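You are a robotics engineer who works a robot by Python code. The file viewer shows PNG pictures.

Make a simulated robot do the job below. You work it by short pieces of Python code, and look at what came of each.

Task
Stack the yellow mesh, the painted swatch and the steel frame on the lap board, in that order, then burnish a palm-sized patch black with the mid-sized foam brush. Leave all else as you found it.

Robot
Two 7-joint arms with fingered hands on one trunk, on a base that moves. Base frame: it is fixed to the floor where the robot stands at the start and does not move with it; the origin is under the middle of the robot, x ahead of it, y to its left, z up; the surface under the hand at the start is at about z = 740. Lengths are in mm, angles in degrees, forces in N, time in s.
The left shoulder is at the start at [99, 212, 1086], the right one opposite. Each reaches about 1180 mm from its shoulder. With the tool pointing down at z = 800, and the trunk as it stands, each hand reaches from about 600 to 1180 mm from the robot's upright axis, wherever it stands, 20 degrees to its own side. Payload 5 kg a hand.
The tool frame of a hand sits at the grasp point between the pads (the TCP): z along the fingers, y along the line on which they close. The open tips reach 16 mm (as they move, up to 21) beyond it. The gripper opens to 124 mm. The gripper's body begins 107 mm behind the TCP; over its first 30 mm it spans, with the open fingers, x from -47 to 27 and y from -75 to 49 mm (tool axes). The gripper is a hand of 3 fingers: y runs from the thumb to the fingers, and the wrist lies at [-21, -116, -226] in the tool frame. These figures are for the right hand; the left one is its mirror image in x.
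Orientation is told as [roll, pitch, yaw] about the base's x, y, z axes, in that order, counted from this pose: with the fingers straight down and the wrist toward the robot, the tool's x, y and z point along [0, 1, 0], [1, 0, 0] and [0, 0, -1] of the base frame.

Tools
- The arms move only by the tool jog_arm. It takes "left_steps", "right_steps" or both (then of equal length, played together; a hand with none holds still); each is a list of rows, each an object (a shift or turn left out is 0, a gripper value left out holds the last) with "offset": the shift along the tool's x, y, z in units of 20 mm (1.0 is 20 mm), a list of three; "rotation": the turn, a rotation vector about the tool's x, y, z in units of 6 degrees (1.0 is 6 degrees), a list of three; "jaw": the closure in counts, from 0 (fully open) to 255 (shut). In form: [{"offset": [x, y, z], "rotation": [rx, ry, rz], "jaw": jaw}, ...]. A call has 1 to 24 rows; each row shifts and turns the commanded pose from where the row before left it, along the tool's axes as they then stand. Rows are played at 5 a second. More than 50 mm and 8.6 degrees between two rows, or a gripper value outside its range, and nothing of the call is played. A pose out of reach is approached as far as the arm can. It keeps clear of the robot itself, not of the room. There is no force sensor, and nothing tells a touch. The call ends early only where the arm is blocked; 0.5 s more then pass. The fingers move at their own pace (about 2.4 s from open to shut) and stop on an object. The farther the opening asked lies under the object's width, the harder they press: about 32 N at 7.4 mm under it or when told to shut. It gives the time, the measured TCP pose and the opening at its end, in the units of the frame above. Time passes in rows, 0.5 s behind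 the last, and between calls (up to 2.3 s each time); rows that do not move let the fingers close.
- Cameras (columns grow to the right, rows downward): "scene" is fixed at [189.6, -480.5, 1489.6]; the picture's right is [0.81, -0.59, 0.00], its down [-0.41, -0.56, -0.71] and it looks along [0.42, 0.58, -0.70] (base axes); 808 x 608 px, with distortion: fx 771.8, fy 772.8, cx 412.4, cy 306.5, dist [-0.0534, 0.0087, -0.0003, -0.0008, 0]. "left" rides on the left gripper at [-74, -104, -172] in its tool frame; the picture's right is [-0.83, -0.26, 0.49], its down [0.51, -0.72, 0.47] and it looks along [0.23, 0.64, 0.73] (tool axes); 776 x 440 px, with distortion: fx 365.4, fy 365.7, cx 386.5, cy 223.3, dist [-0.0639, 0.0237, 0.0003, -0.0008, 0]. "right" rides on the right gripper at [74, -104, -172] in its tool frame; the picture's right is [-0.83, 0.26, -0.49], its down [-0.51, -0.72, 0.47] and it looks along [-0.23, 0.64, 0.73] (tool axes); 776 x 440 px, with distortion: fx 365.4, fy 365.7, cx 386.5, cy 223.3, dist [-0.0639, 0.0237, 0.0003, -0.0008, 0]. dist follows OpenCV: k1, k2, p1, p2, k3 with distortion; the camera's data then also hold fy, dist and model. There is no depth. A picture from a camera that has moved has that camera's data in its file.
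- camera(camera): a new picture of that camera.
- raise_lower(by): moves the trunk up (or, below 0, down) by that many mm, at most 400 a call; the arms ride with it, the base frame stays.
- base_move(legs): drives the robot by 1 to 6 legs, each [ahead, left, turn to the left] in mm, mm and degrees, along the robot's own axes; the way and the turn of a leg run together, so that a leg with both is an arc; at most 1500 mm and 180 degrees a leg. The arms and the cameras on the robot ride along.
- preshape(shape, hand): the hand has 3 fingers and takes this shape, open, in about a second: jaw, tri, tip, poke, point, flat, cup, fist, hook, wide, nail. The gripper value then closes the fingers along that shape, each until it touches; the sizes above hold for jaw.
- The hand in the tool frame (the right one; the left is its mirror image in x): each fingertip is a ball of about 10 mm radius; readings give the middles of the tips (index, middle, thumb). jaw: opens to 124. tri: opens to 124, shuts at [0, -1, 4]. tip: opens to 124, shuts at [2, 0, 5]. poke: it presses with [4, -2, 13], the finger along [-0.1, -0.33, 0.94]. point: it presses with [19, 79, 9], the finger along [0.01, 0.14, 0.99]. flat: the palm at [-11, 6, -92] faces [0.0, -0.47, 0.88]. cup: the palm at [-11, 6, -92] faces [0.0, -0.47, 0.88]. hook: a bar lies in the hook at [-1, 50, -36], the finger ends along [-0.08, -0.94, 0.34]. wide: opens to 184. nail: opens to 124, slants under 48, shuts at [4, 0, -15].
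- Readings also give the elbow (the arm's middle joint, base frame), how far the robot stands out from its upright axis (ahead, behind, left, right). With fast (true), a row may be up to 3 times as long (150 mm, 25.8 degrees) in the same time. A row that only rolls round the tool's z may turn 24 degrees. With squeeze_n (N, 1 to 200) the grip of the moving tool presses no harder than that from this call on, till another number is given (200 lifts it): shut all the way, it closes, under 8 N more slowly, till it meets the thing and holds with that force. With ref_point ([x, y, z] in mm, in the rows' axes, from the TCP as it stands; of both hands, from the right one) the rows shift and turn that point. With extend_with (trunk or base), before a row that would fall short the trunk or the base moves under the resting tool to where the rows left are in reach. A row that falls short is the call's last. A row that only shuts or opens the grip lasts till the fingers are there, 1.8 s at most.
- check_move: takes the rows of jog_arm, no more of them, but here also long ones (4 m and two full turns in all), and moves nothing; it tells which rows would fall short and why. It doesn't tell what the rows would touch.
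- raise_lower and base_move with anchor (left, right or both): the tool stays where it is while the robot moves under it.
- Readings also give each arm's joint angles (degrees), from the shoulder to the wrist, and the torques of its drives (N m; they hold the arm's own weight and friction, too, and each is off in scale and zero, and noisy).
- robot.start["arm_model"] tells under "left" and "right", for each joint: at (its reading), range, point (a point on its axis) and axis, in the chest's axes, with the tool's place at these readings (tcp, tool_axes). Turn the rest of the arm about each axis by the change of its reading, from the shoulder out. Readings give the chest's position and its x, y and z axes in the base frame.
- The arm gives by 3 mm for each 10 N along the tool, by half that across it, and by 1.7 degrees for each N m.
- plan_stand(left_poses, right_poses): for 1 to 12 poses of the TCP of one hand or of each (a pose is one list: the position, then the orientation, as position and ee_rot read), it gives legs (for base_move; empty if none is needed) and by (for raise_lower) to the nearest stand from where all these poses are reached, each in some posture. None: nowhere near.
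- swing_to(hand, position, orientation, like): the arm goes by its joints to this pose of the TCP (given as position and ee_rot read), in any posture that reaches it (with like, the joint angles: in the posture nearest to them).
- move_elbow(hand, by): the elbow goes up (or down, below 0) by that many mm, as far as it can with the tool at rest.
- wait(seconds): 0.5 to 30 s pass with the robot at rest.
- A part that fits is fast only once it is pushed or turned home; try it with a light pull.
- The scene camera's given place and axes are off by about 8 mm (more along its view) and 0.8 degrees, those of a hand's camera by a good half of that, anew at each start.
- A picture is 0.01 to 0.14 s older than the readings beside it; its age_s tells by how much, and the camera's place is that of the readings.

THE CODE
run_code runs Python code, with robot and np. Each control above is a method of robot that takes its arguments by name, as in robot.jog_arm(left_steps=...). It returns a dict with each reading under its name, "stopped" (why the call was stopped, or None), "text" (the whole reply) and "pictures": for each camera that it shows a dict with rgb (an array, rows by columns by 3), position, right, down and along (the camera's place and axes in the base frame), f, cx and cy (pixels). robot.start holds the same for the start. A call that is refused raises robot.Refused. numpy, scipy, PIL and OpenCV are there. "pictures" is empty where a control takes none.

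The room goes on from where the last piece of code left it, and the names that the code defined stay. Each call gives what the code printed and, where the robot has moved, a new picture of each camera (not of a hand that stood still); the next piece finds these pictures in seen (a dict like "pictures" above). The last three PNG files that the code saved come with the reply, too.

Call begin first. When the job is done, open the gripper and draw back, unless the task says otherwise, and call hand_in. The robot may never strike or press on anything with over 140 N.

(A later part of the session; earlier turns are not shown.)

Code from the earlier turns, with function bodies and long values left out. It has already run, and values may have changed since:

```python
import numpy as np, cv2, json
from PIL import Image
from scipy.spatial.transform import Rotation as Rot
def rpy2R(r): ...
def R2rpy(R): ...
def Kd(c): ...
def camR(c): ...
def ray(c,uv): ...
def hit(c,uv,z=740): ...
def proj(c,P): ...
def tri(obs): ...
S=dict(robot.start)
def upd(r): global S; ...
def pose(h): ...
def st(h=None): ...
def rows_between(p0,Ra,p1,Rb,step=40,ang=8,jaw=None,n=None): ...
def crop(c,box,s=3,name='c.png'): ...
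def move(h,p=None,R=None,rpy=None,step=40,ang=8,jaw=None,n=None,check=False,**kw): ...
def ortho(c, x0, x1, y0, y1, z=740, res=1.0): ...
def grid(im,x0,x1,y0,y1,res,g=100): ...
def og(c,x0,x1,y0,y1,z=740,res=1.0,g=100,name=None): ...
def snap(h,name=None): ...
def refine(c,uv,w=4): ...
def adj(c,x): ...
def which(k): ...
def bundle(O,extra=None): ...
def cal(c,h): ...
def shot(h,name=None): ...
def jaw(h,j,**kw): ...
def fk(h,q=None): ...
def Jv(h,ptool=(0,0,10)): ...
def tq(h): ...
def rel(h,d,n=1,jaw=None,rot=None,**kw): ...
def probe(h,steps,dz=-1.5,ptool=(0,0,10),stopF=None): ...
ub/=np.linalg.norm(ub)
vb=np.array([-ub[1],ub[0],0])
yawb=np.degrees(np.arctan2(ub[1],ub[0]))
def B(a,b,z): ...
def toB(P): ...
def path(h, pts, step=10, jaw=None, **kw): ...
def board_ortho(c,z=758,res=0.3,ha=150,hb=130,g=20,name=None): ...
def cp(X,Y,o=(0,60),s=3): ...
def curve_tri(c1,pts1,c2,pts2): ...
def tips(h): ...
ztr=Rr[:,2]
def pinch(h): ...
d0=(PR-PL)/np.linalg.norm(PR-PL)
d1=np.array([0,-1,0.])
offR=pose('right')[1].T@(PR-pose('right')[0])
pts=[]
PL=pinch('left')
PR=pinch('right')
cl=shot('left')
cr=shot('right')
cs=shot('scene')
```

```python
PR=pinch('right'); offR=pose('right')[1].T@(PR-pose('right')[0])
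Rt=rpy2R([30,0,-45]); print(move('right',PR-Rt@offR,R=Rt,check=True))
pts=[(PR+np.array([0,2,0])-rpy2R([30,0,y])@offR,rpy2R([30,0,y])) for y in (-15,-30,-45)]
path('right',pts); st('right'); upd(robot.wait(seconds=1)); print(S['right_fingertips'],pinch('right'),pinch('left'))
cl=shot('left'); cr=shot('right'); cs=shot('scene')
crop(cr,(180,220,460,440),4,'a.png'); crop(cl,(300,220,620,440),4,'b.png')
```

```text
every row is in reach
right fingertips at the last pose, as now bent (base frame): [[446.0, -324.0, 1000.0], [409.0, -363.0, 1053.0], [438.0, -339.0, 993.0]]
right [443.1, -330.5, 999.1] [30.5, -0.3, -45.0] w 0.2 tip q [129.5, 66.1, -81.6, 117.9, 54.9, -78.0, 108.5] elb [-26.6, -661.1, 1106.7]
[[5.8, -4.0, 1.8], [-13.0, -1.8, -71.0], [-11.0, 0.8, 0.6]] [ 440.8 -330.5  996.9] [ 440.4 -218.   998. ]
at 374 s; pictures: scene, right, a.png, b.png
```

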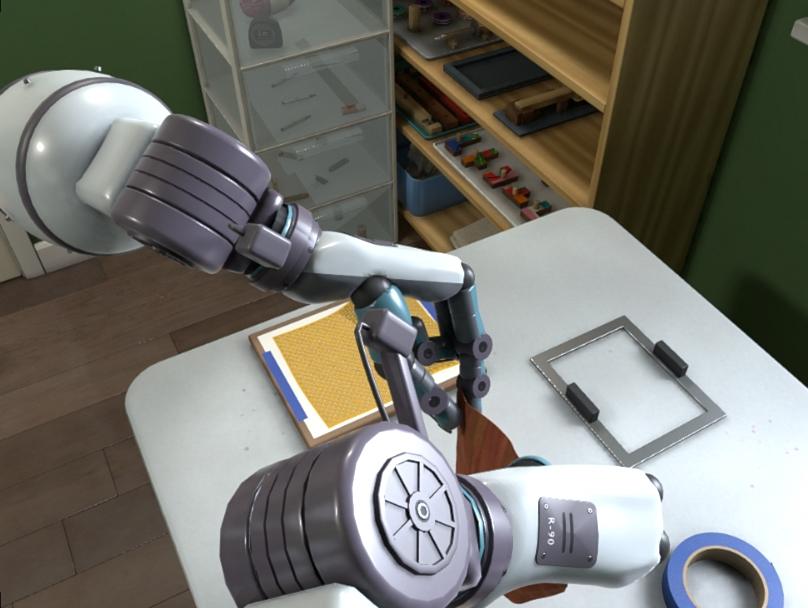

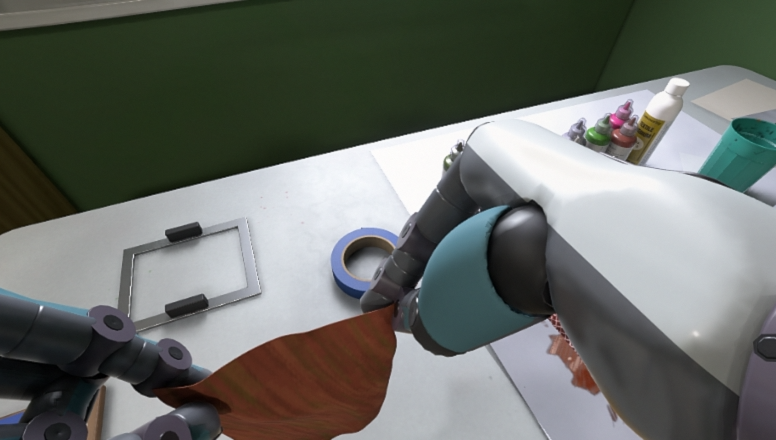

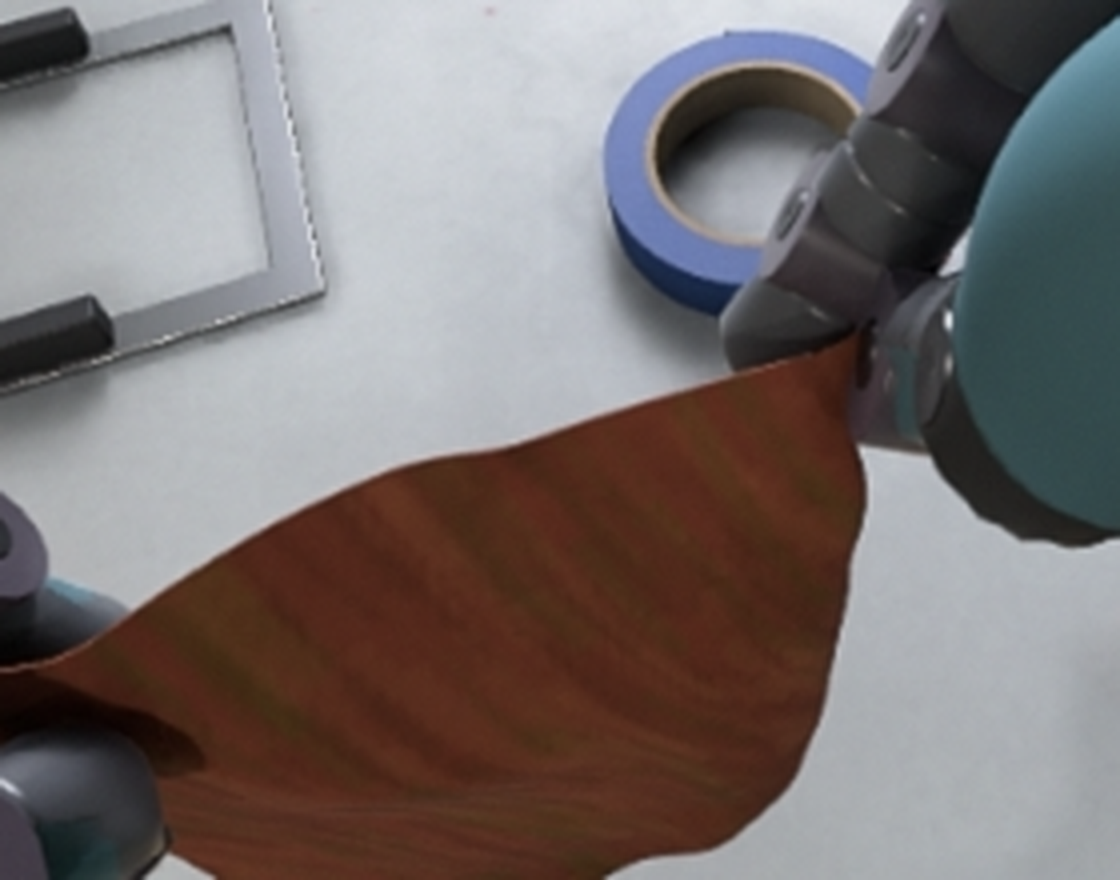

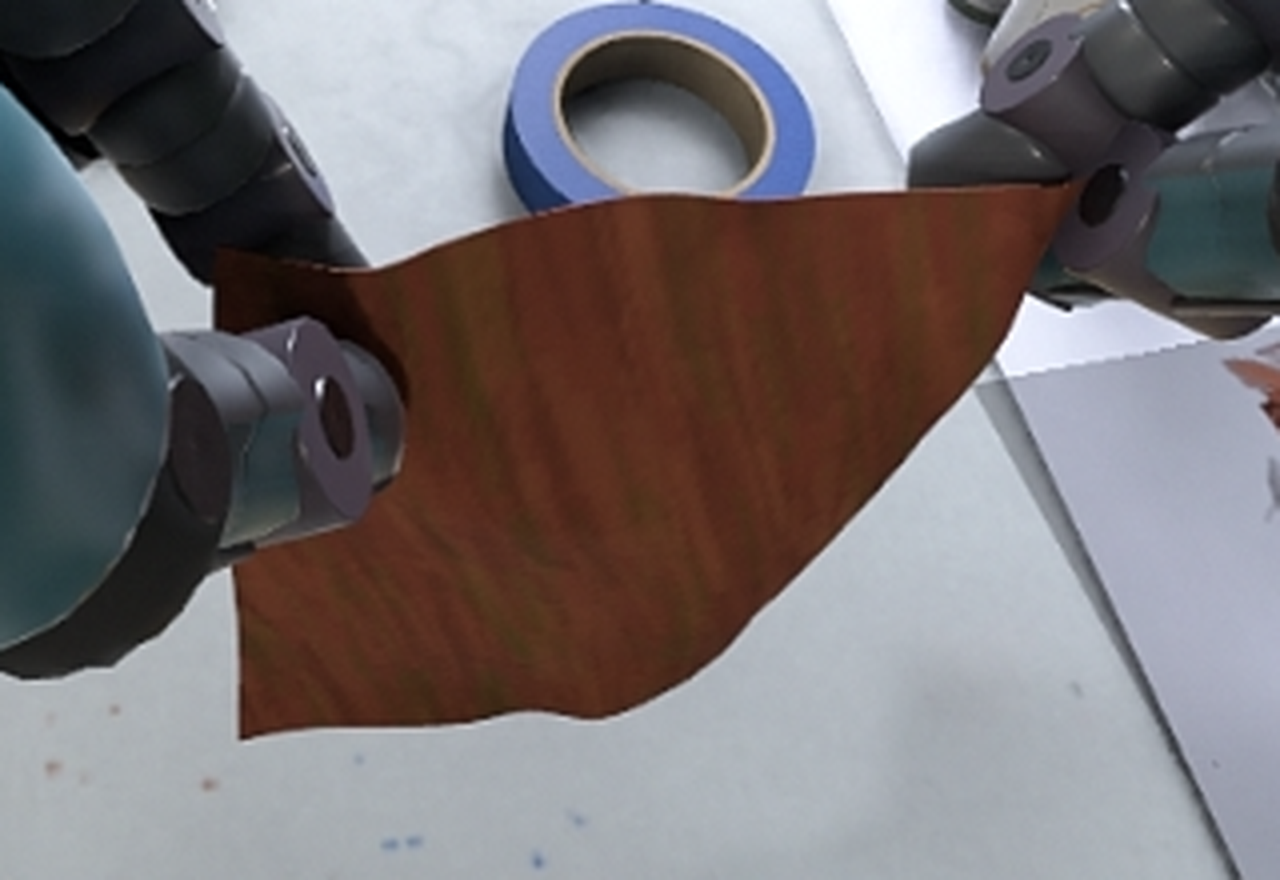

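```python
PR=pinch('right'); Rt=rpy2R([30,0,-20])
path('right',[(PR+np.array([0,-1,0])-Rt@offR,Rt)]); print(pinch('left'),pinch('right'),S['right_fingertips'])
mid0=(pinch('left')+pinch('right'))/2
G={h:(pose(h)[0]-mid0,pose(h)[1]) for h in ('left','right')}
def both_rows(targets,step=10,ang=4):
    cur={h:pose(h) for h in ('left','right')}; out={'left':[],'right':[]}
    for mid,Q in targets:
        T={h:(np.array(mid,float)+Q@G[h][0],Q@G[h][1]) for h in cur}
        n=max(len(rows_between(*cur[h],*T[h],step,ang)) for h in cur)
        for h in cur: out[h]+=rows_between(*cur[h],*T[h],n=n)
        cur=T
    return out
def both(targets,step=10,ang=4,check=False):
    o=both_rows(targets,step,ang)
    if check: return robot.check_move(left_steps=o['left'][:24],right_steps=o['right'][:24])['text']
    for i in range(0,len(o['left']),24):
        r=upd(robot.jog_arm(left_steps=o['left'][i:i+24],right_steps=o['right'][i:i+24]))
        if r.get('stopped'): break
    l,rr=pinch('left'),pinch('right'); print('L',toB(l),'R',toB(rr),'d %.1f'%np.linalg.norm(l-rr),S['right_fingertips'])
    return r
Qb=Rot.from_euler('z',yawb,degrees=True).as_matrix()
print(both([(B(-150,0,1000),Qb),(B(-150,0,930),Qb),(B(0,0,820),Qb),(B(85,0,785),Qb)],step=45,ang=8,check=True))
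```

```text
[ 440.4 -218.   997.9] [ 440.1 -331.2  997.9] [[5.8, -4.0, 1.8], [-13.0, -1.8, -71.0], [-11.0, 0.8, 0.6]]
every row is in reach
left fingertips at the last pose, as now bent (base frame): [[629.0, 106.0, 784.0], [623.0, 164.0, 838.0], [612.0, 112.0, 784.0]]
right fingertips at the last pose, as now bent (base frame): [[606.0, 7.0, 787.0], [583.0, -41.0, 840.0], [603.0, -10.0, 779.0]]
at 376 s; pictures: scene, right
```

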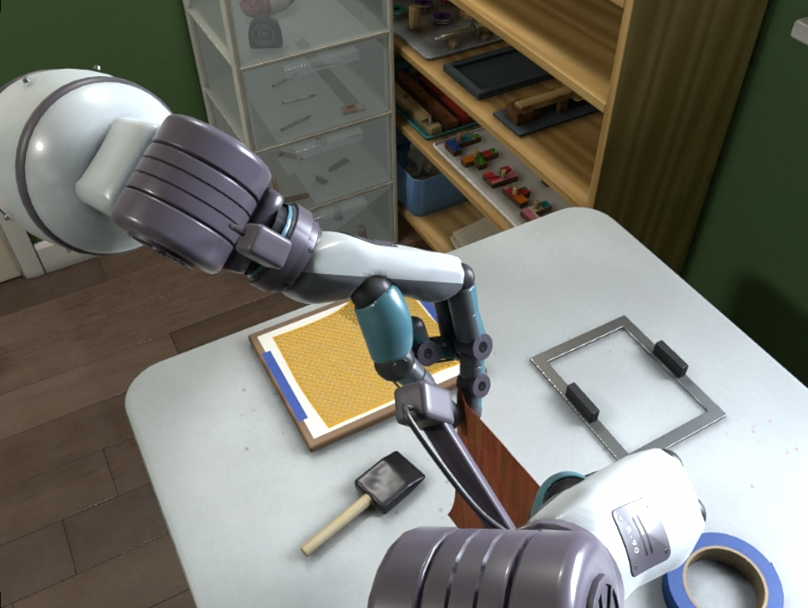

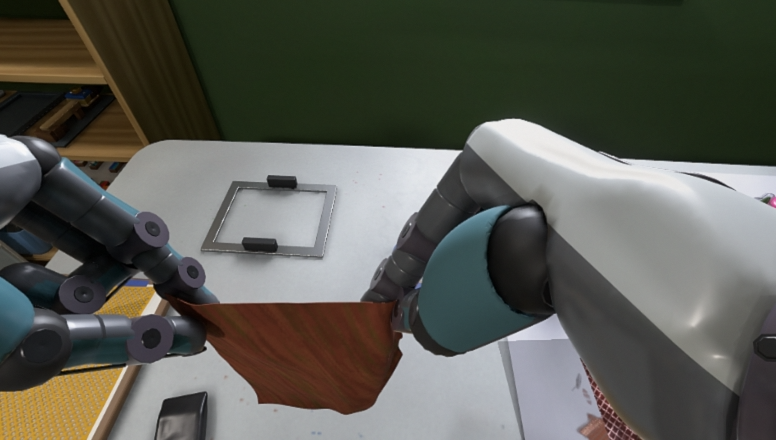

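```python
both([(B(-130,-150,1000),Qb),(B(-160,-5,1000),Qb)],step=14)
both([(B(-160,-5,935),Qb)],step=10)
upd(robot.wait(seconds=0.7))
cl=shot('left'); cr=shot('right')
crop(cr,(150,220,460,440),4,'a.png'); crop(cl,(300,220,620,440),4,'b.png')
```

```text
L [-160.3   50.9  998. ] R [-160.1  -61.3  998.6] d 112.2 [[5.8, -4.0, 1.8], [-13.0, -1.8, -71.0], [-11.0, 0.8, 0.6]]
L [-159.    50.8  935.8] R [-160.2  -62.7  934.1] d 113.5 [[5.8, -4.0, 1.8], [-13.0, -1.8, -71.0], [-11.0, 0.8, 0.6]]
at 389 s; pictures: scene, right, left, a.png, b.png
```

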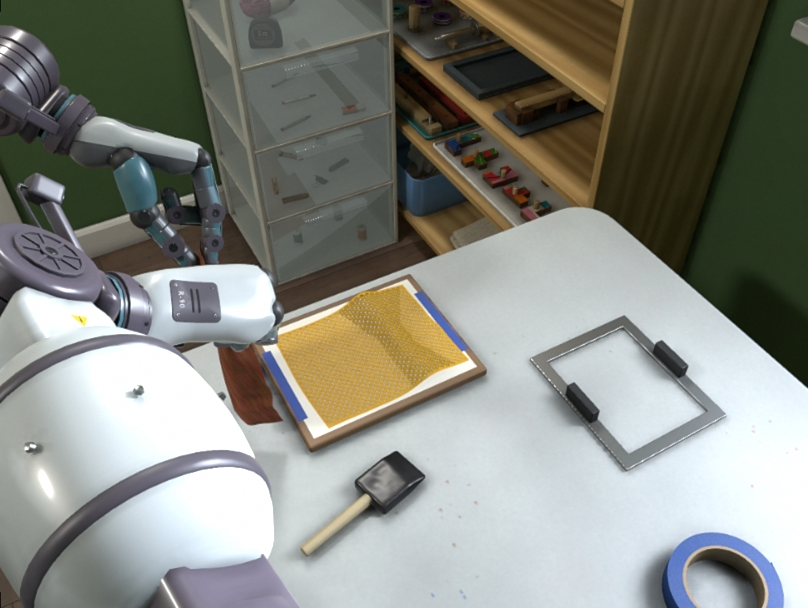

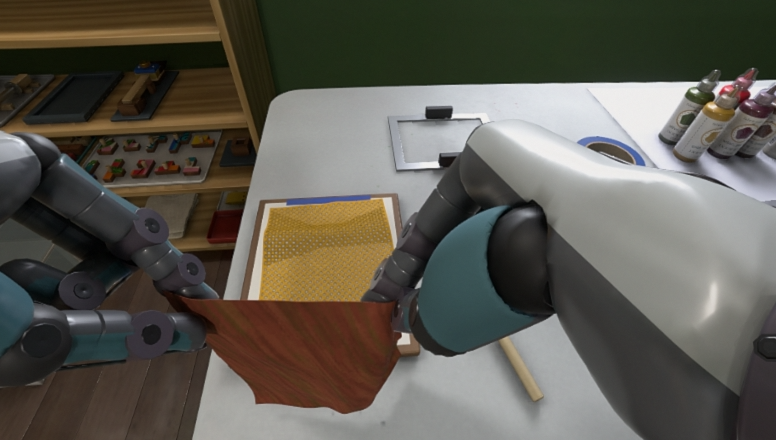

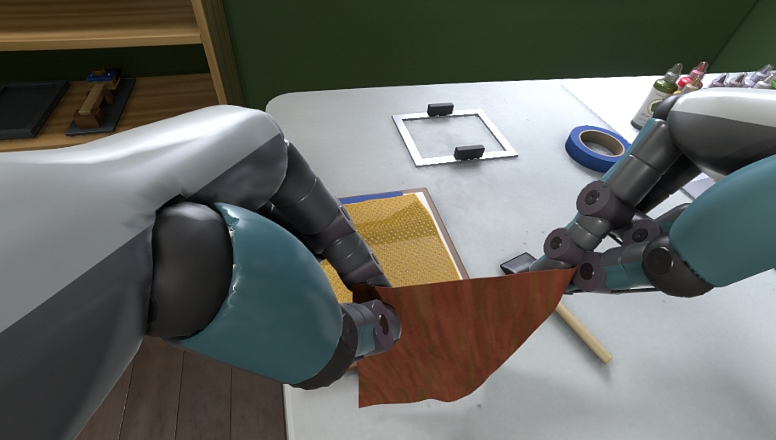

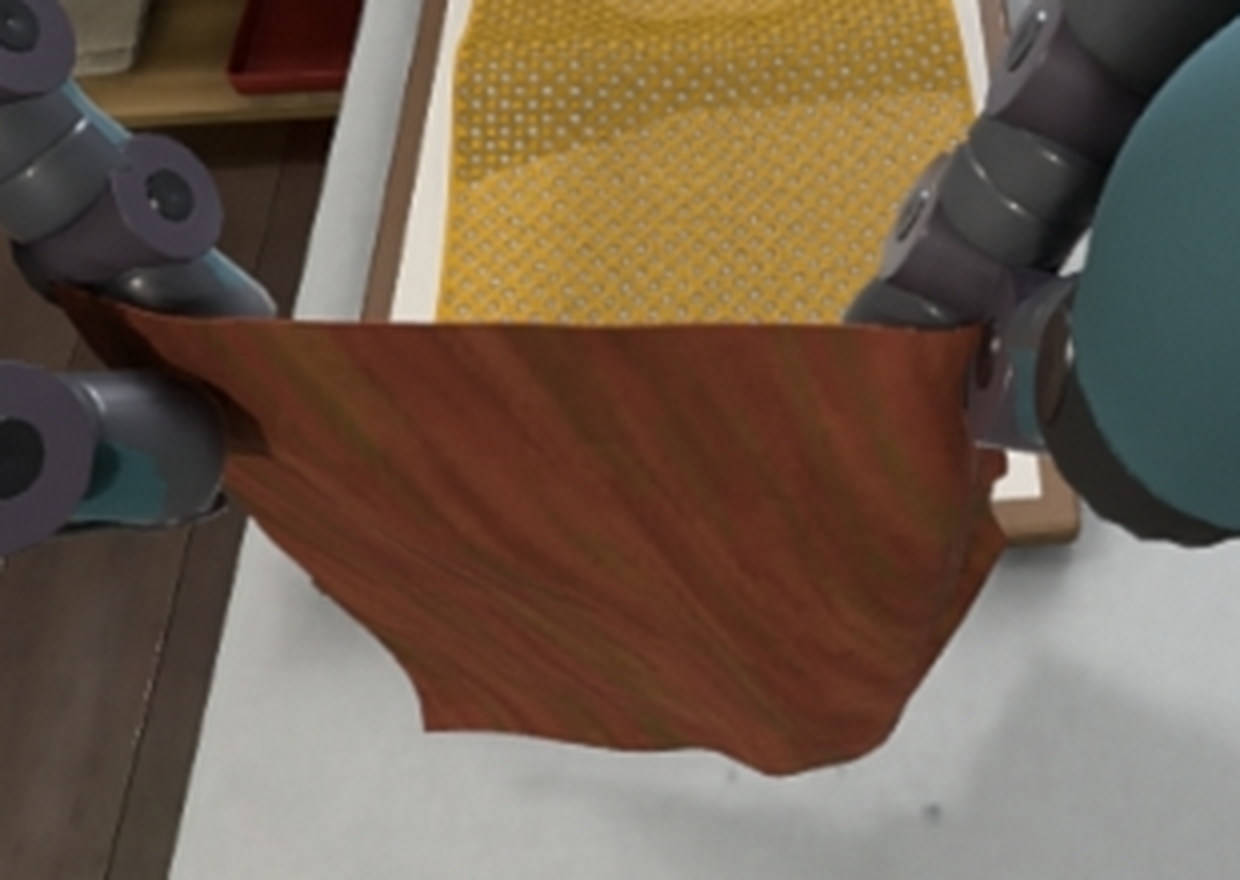

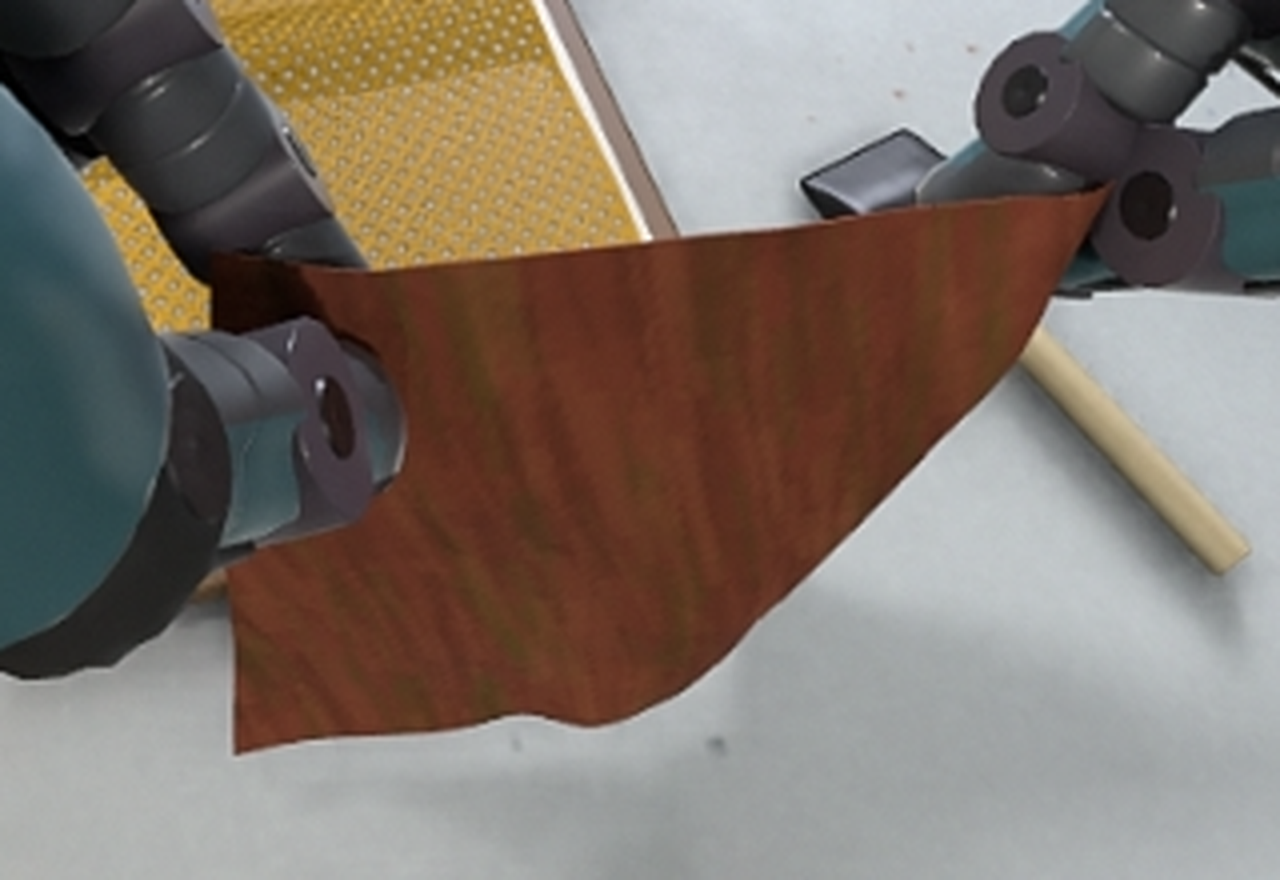

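```python
both([(B(-155,-5,918),Qb),(B(-125,-3,905),Qb),(B(-85,-2,880),Qb),(B(-40,-1,850),Qb),(B(-10,0,830),Qb)],step=7)
cl=shot('left'); cr=shot('right'); cs=shot('scene')
crop(cs,(200,280,480,470),4,'a.png')
```

```text
L [-10.1  56.  830.3] R [-10.4 -54.9 828.5] d 111.0 [[5.8, -4.0, 1.8], [-13.0, -1.8, -71.0], [-11.0, 0.8, 0.6]]
at 399 s; pictures: scene, right, left, a.png
```

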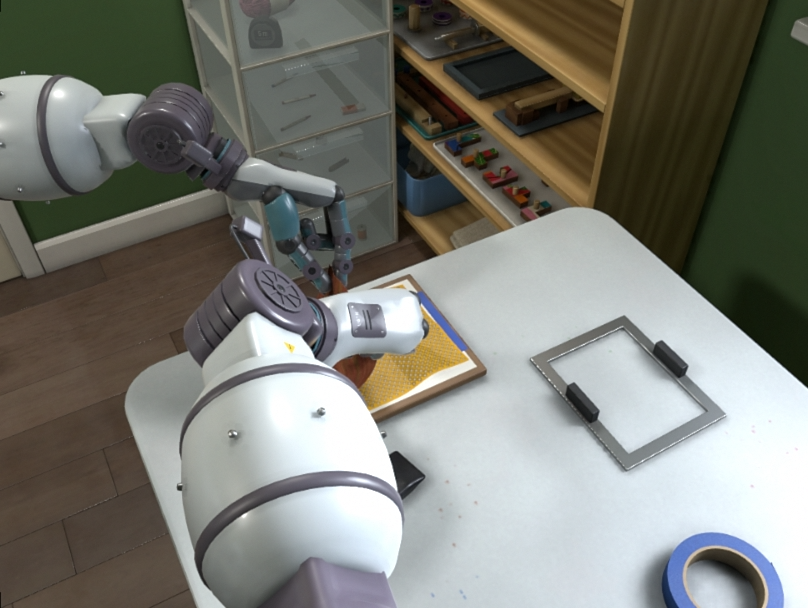

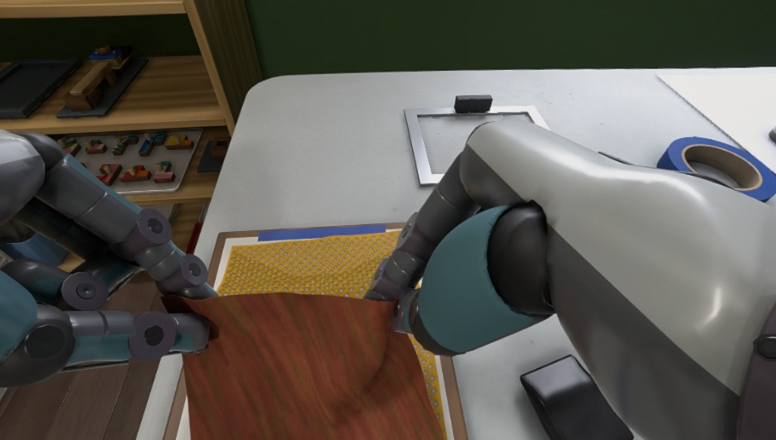

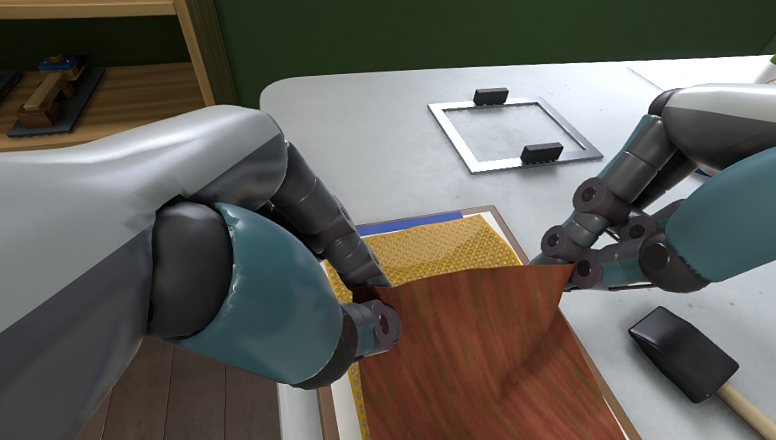

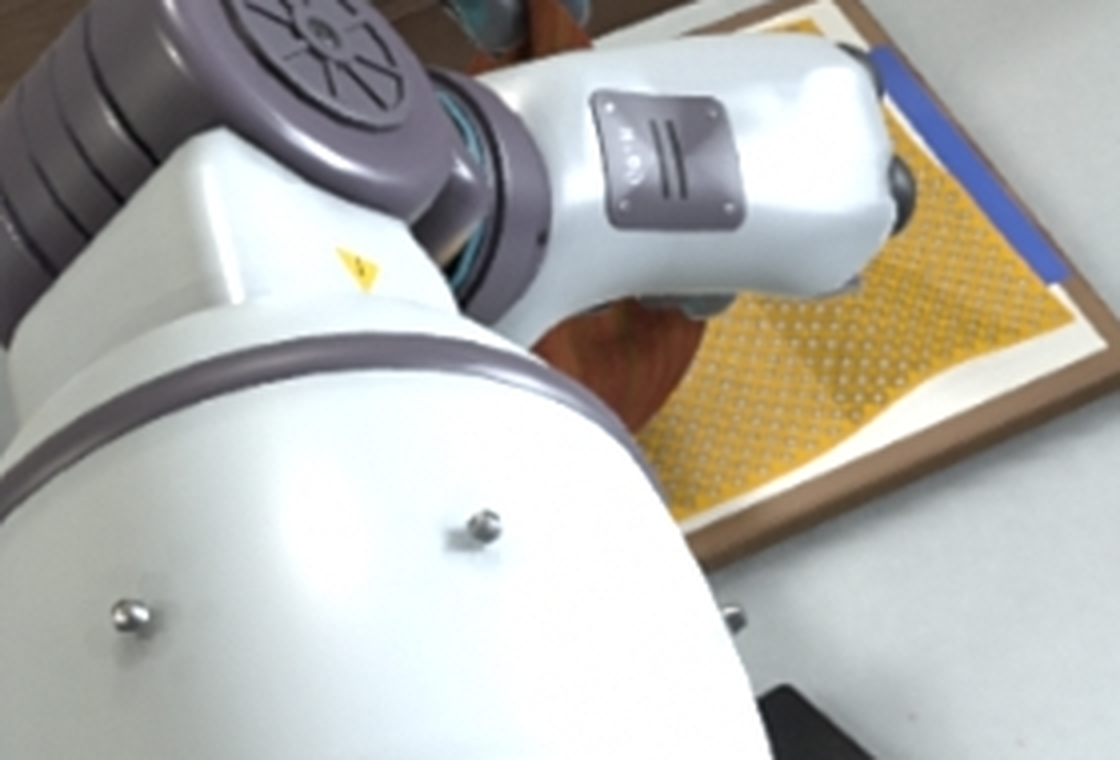

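```python
both([(B(30,1,812),Qb),(B(60,1,798),Qb),(B(74,1,786),Qb)],step=6)
cl=shot('left'); cr=shot('right'); cs=shot('scene')
Image.fromarray(np.hstack([board_ortho(c,res=0.35,z=760) for c in (cl,cr)])).save('a.png')
```

```text
L [ 73.7  58.2 786.8] R [ 73.7 -56.4 786.7] d 114.6 [[5.8, -4.0, 1.8], [-13.0, -1.8, -71.0], [-11.0, 0.8, 0.6]]
at 407 s; pictures: scene, right, left, a.png
```

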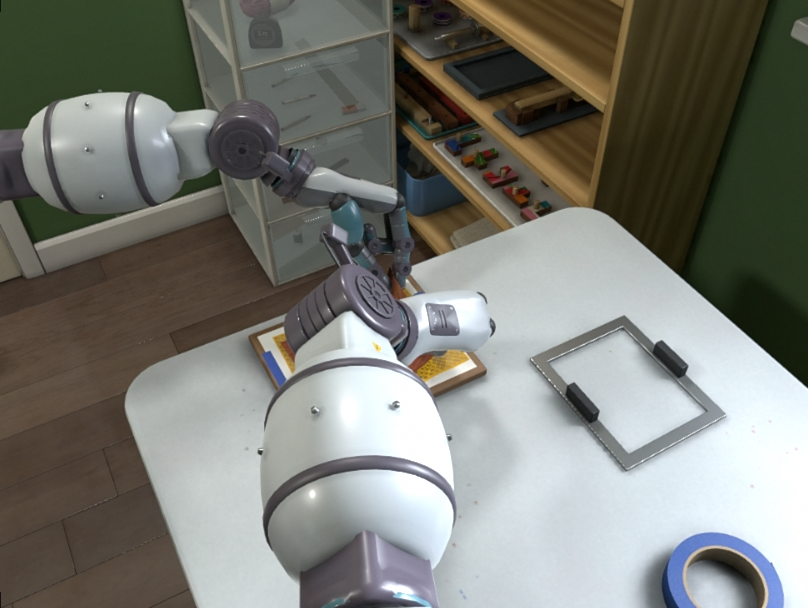

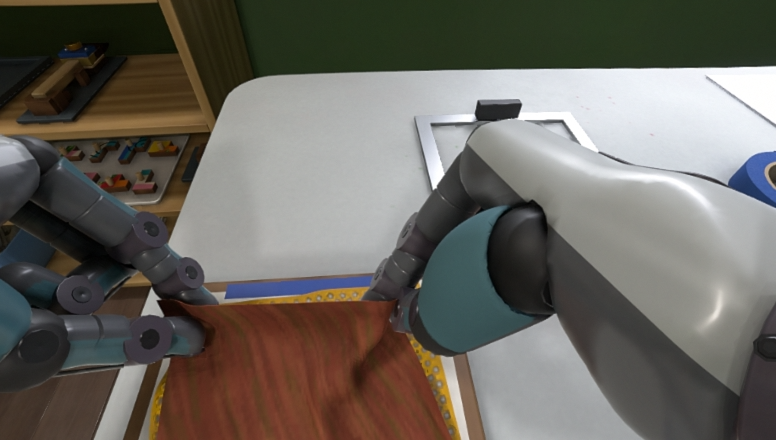

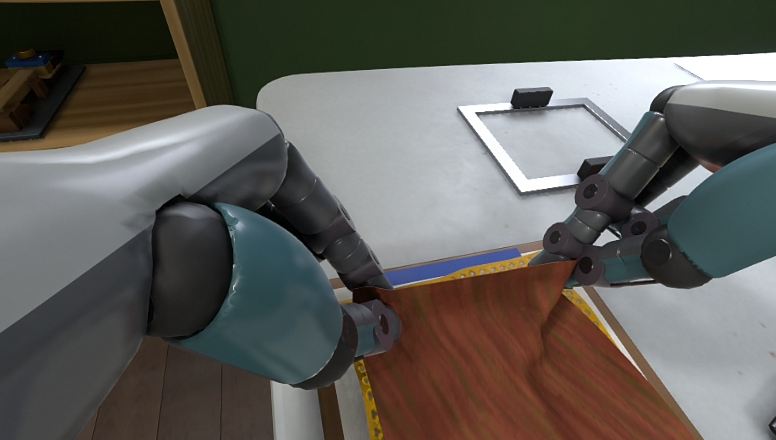

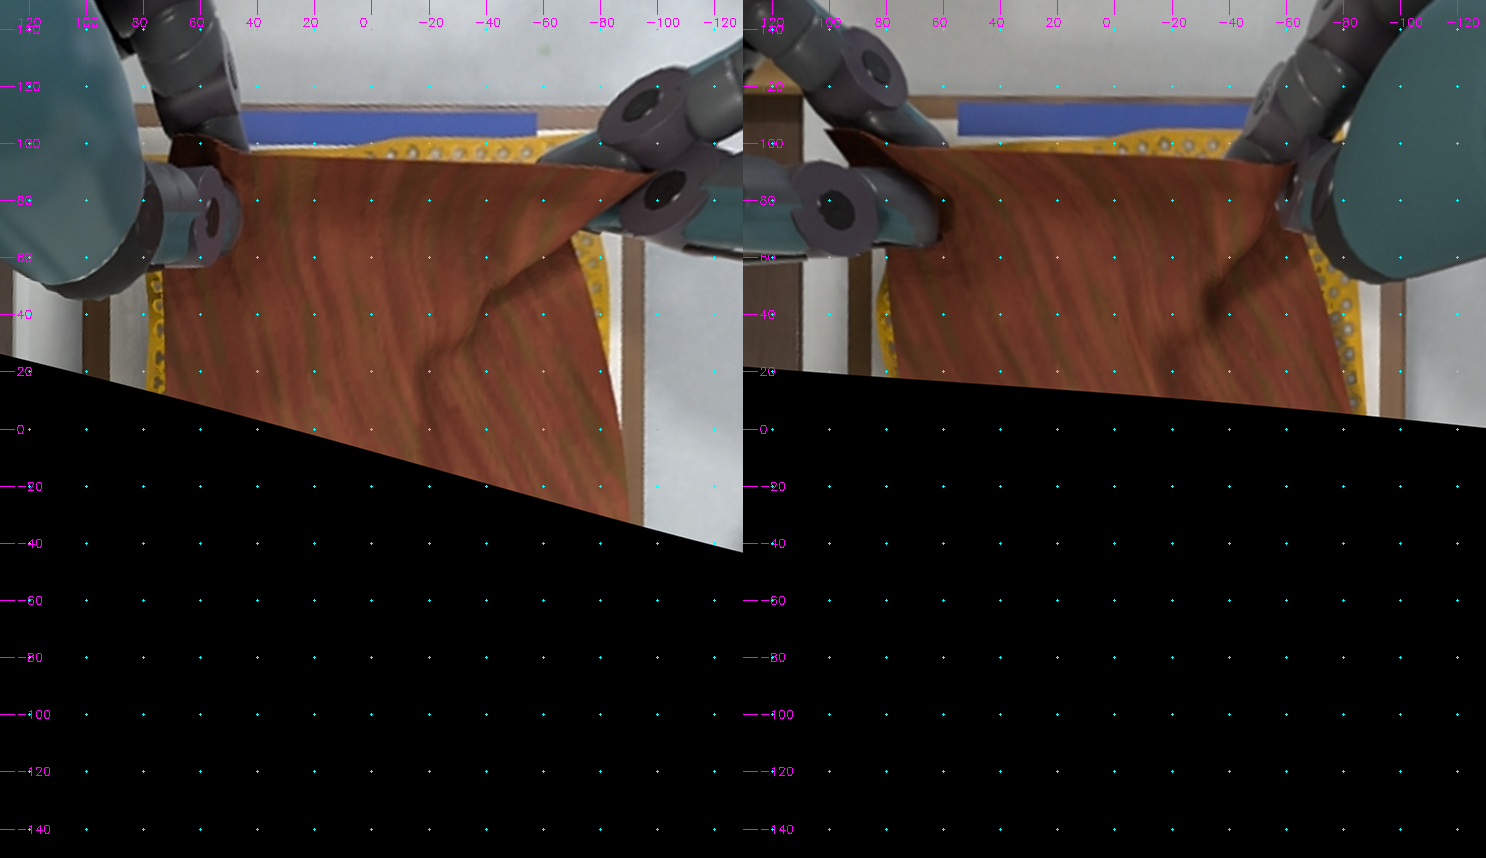

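```python
board_ortho(cs,res=0.3,z=758,name='a.png'); crop(cs,(240,310,320,400),10,'b.png')
```

```text
at 407 s; pictures: a.png, b.png
```

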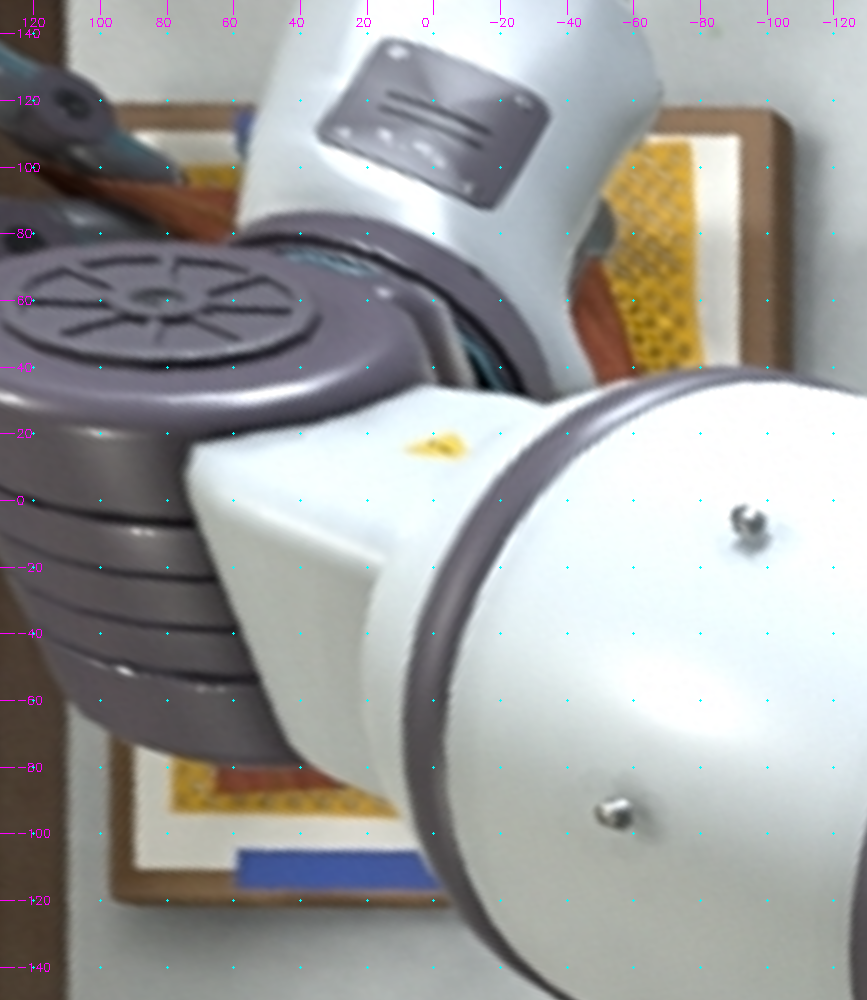

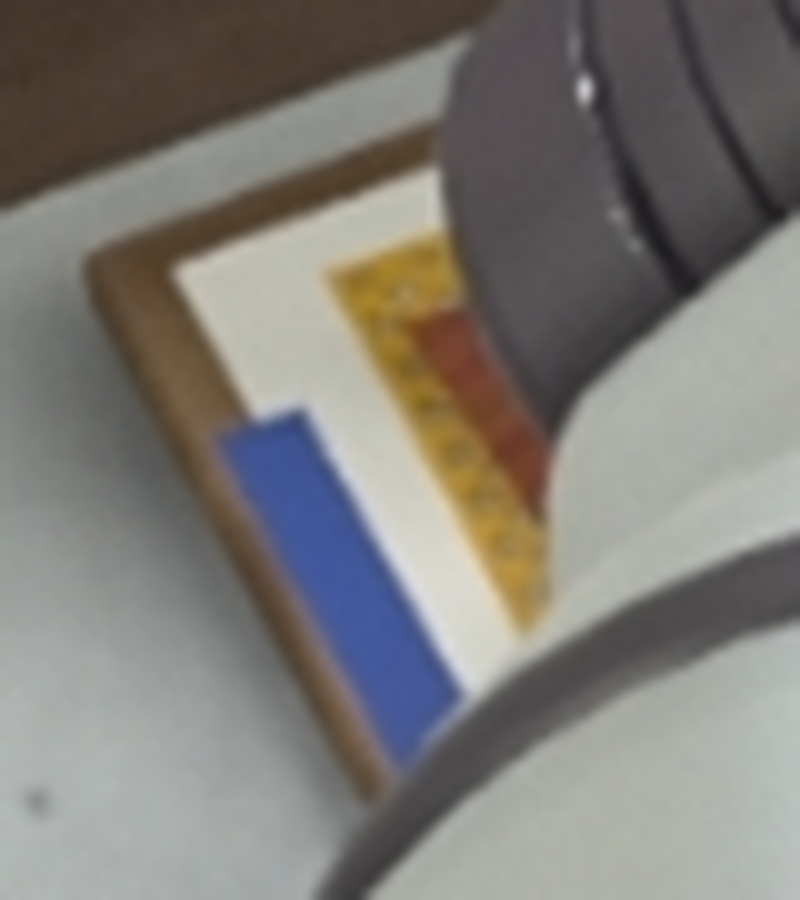

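```python
def rel2(dl,dr,n,jaws=None):
    o={}
    for h,d in (('left',dl),('right',dr)):
        R=pose(h)[1]; o[h]=[{'offset':(R.T@np.array(d,float)/n/20).tolist()} for i in range(n)]
        if jaws is not None:
            for row,j in zip(o[h],jaws): row['jaw']=int(j)
    return upd(robot.jog_arm(left_steps=o['left'],right_steps=o['right']))
dn=np.array([0,0,-1.])
rel2(3*ub+3*dn,3*ub+5*dn,3)
rel2(10*ub,10*ub,8,jaws=np.linspace(245,185,8)); upd(robot.wait(seconds=1)); print(S['left_fingertips'],S['right_fingertips'])
cl=shot('left'); crop(cl,(300,220,620,440),3,'a.png')
rel2(22*ub+3*vb-6*dn,22*ub-3*vb-6*dn,5)
rel2(25*vb-50*dn,-25*vb-50*dn,6)
cl=shot('left'); crop(cl,(300,220,620,440),3,'b.png')
```

```text
[[-1.4, 26.2, 5.6], [12.7, -4.4, -57.4], [0.2, -27.6, 4.7]] [[1.9, 25.9, 4.9], [-12.5, -4.3, -55.9], [-0.1, -27.7, 3.9]]
at 415 s; pictures: scene, right, left, a.png, b.png
```

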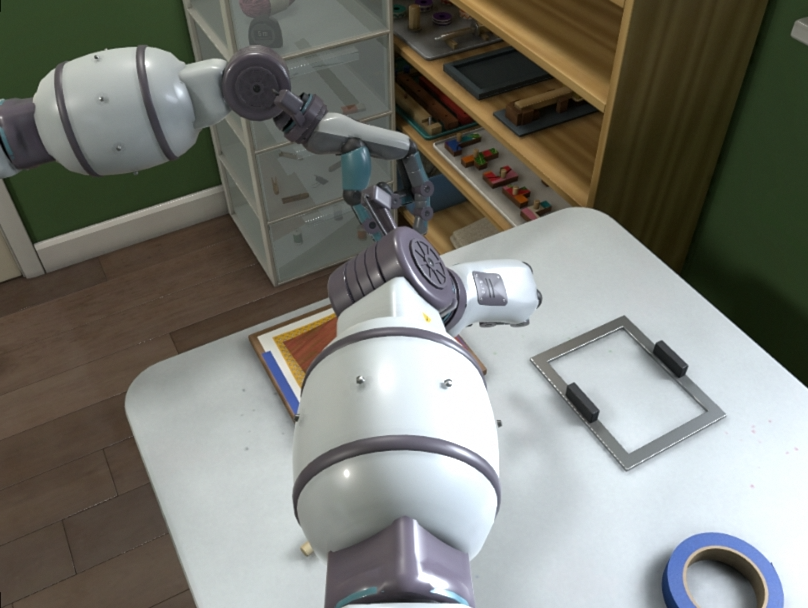

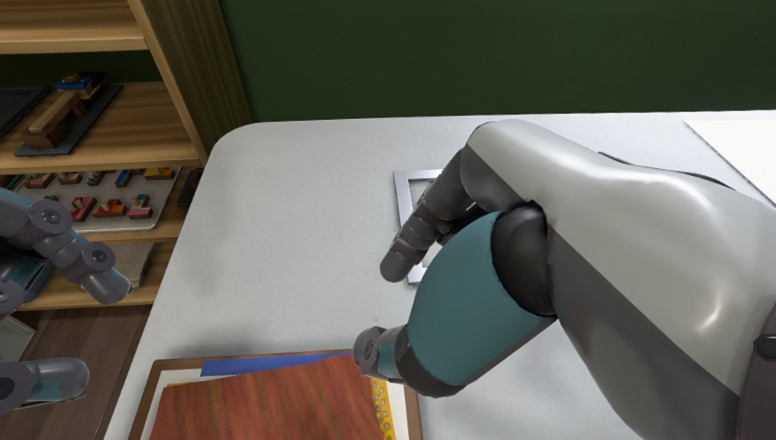

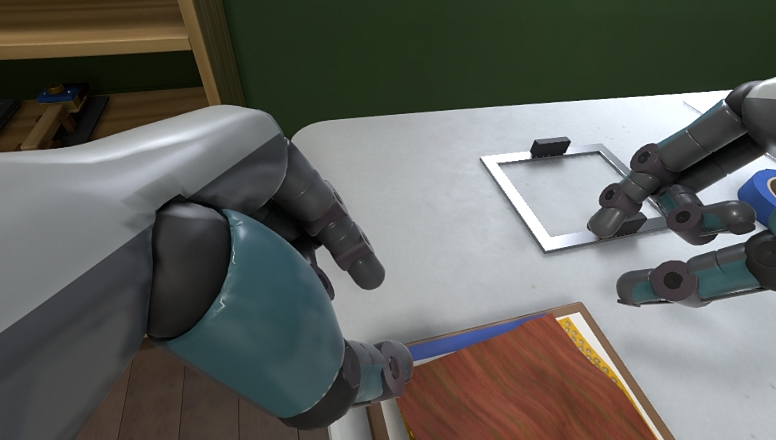

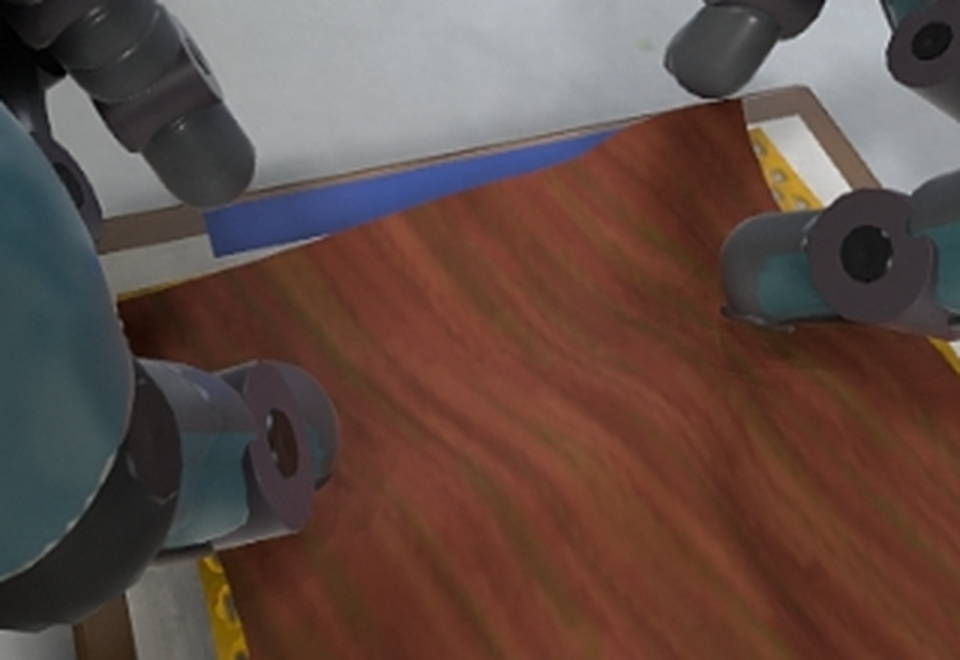

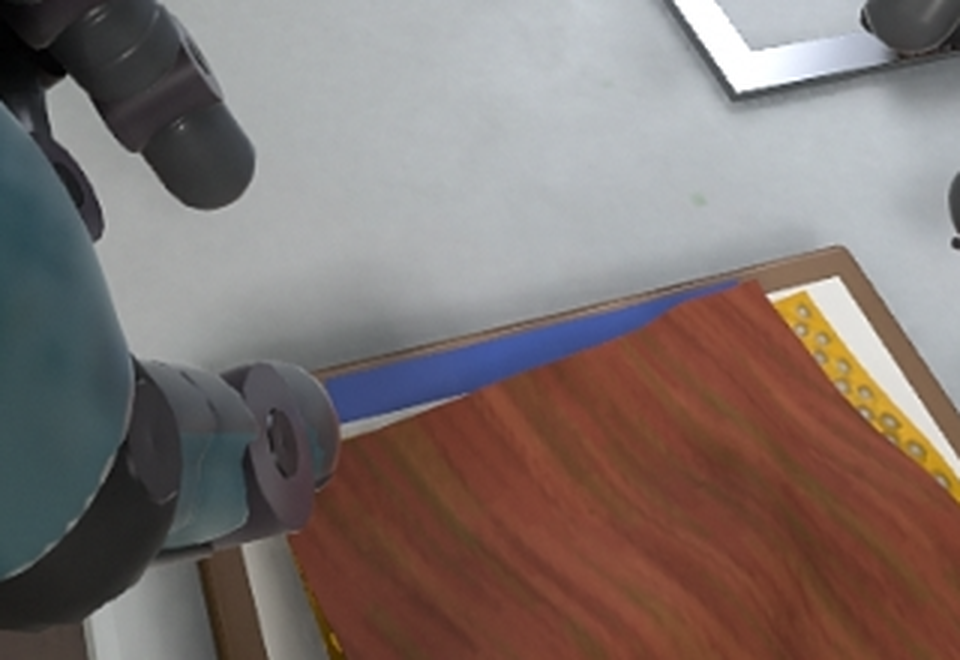

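```python
move('left',[560,250,900],rpy=[-25,-10,-20],step=25)
move('left',[480,360,870],rpy=[0,-25,-55],step=25)
move('right',[560,-130,900],rpy=[10,0,0],step=25)
move('right',[470,-130,900],rpy=[0,0,10],step=25)
cr=shot('right')
move('right',[560,-330,920],rpy=[0,0,0],step=30)
cl=shot('left'); cs=shot('scene')
Image.fromarray(np.hstack([board_ortho(c,res=0.35,z=759) for c in (cs,cr)])).save('a.png'); crop(cl,(360,20,720,280),3,'b.png')
```

```text
at 424 s; pictures: scene, right, left, a.png, b.png
```

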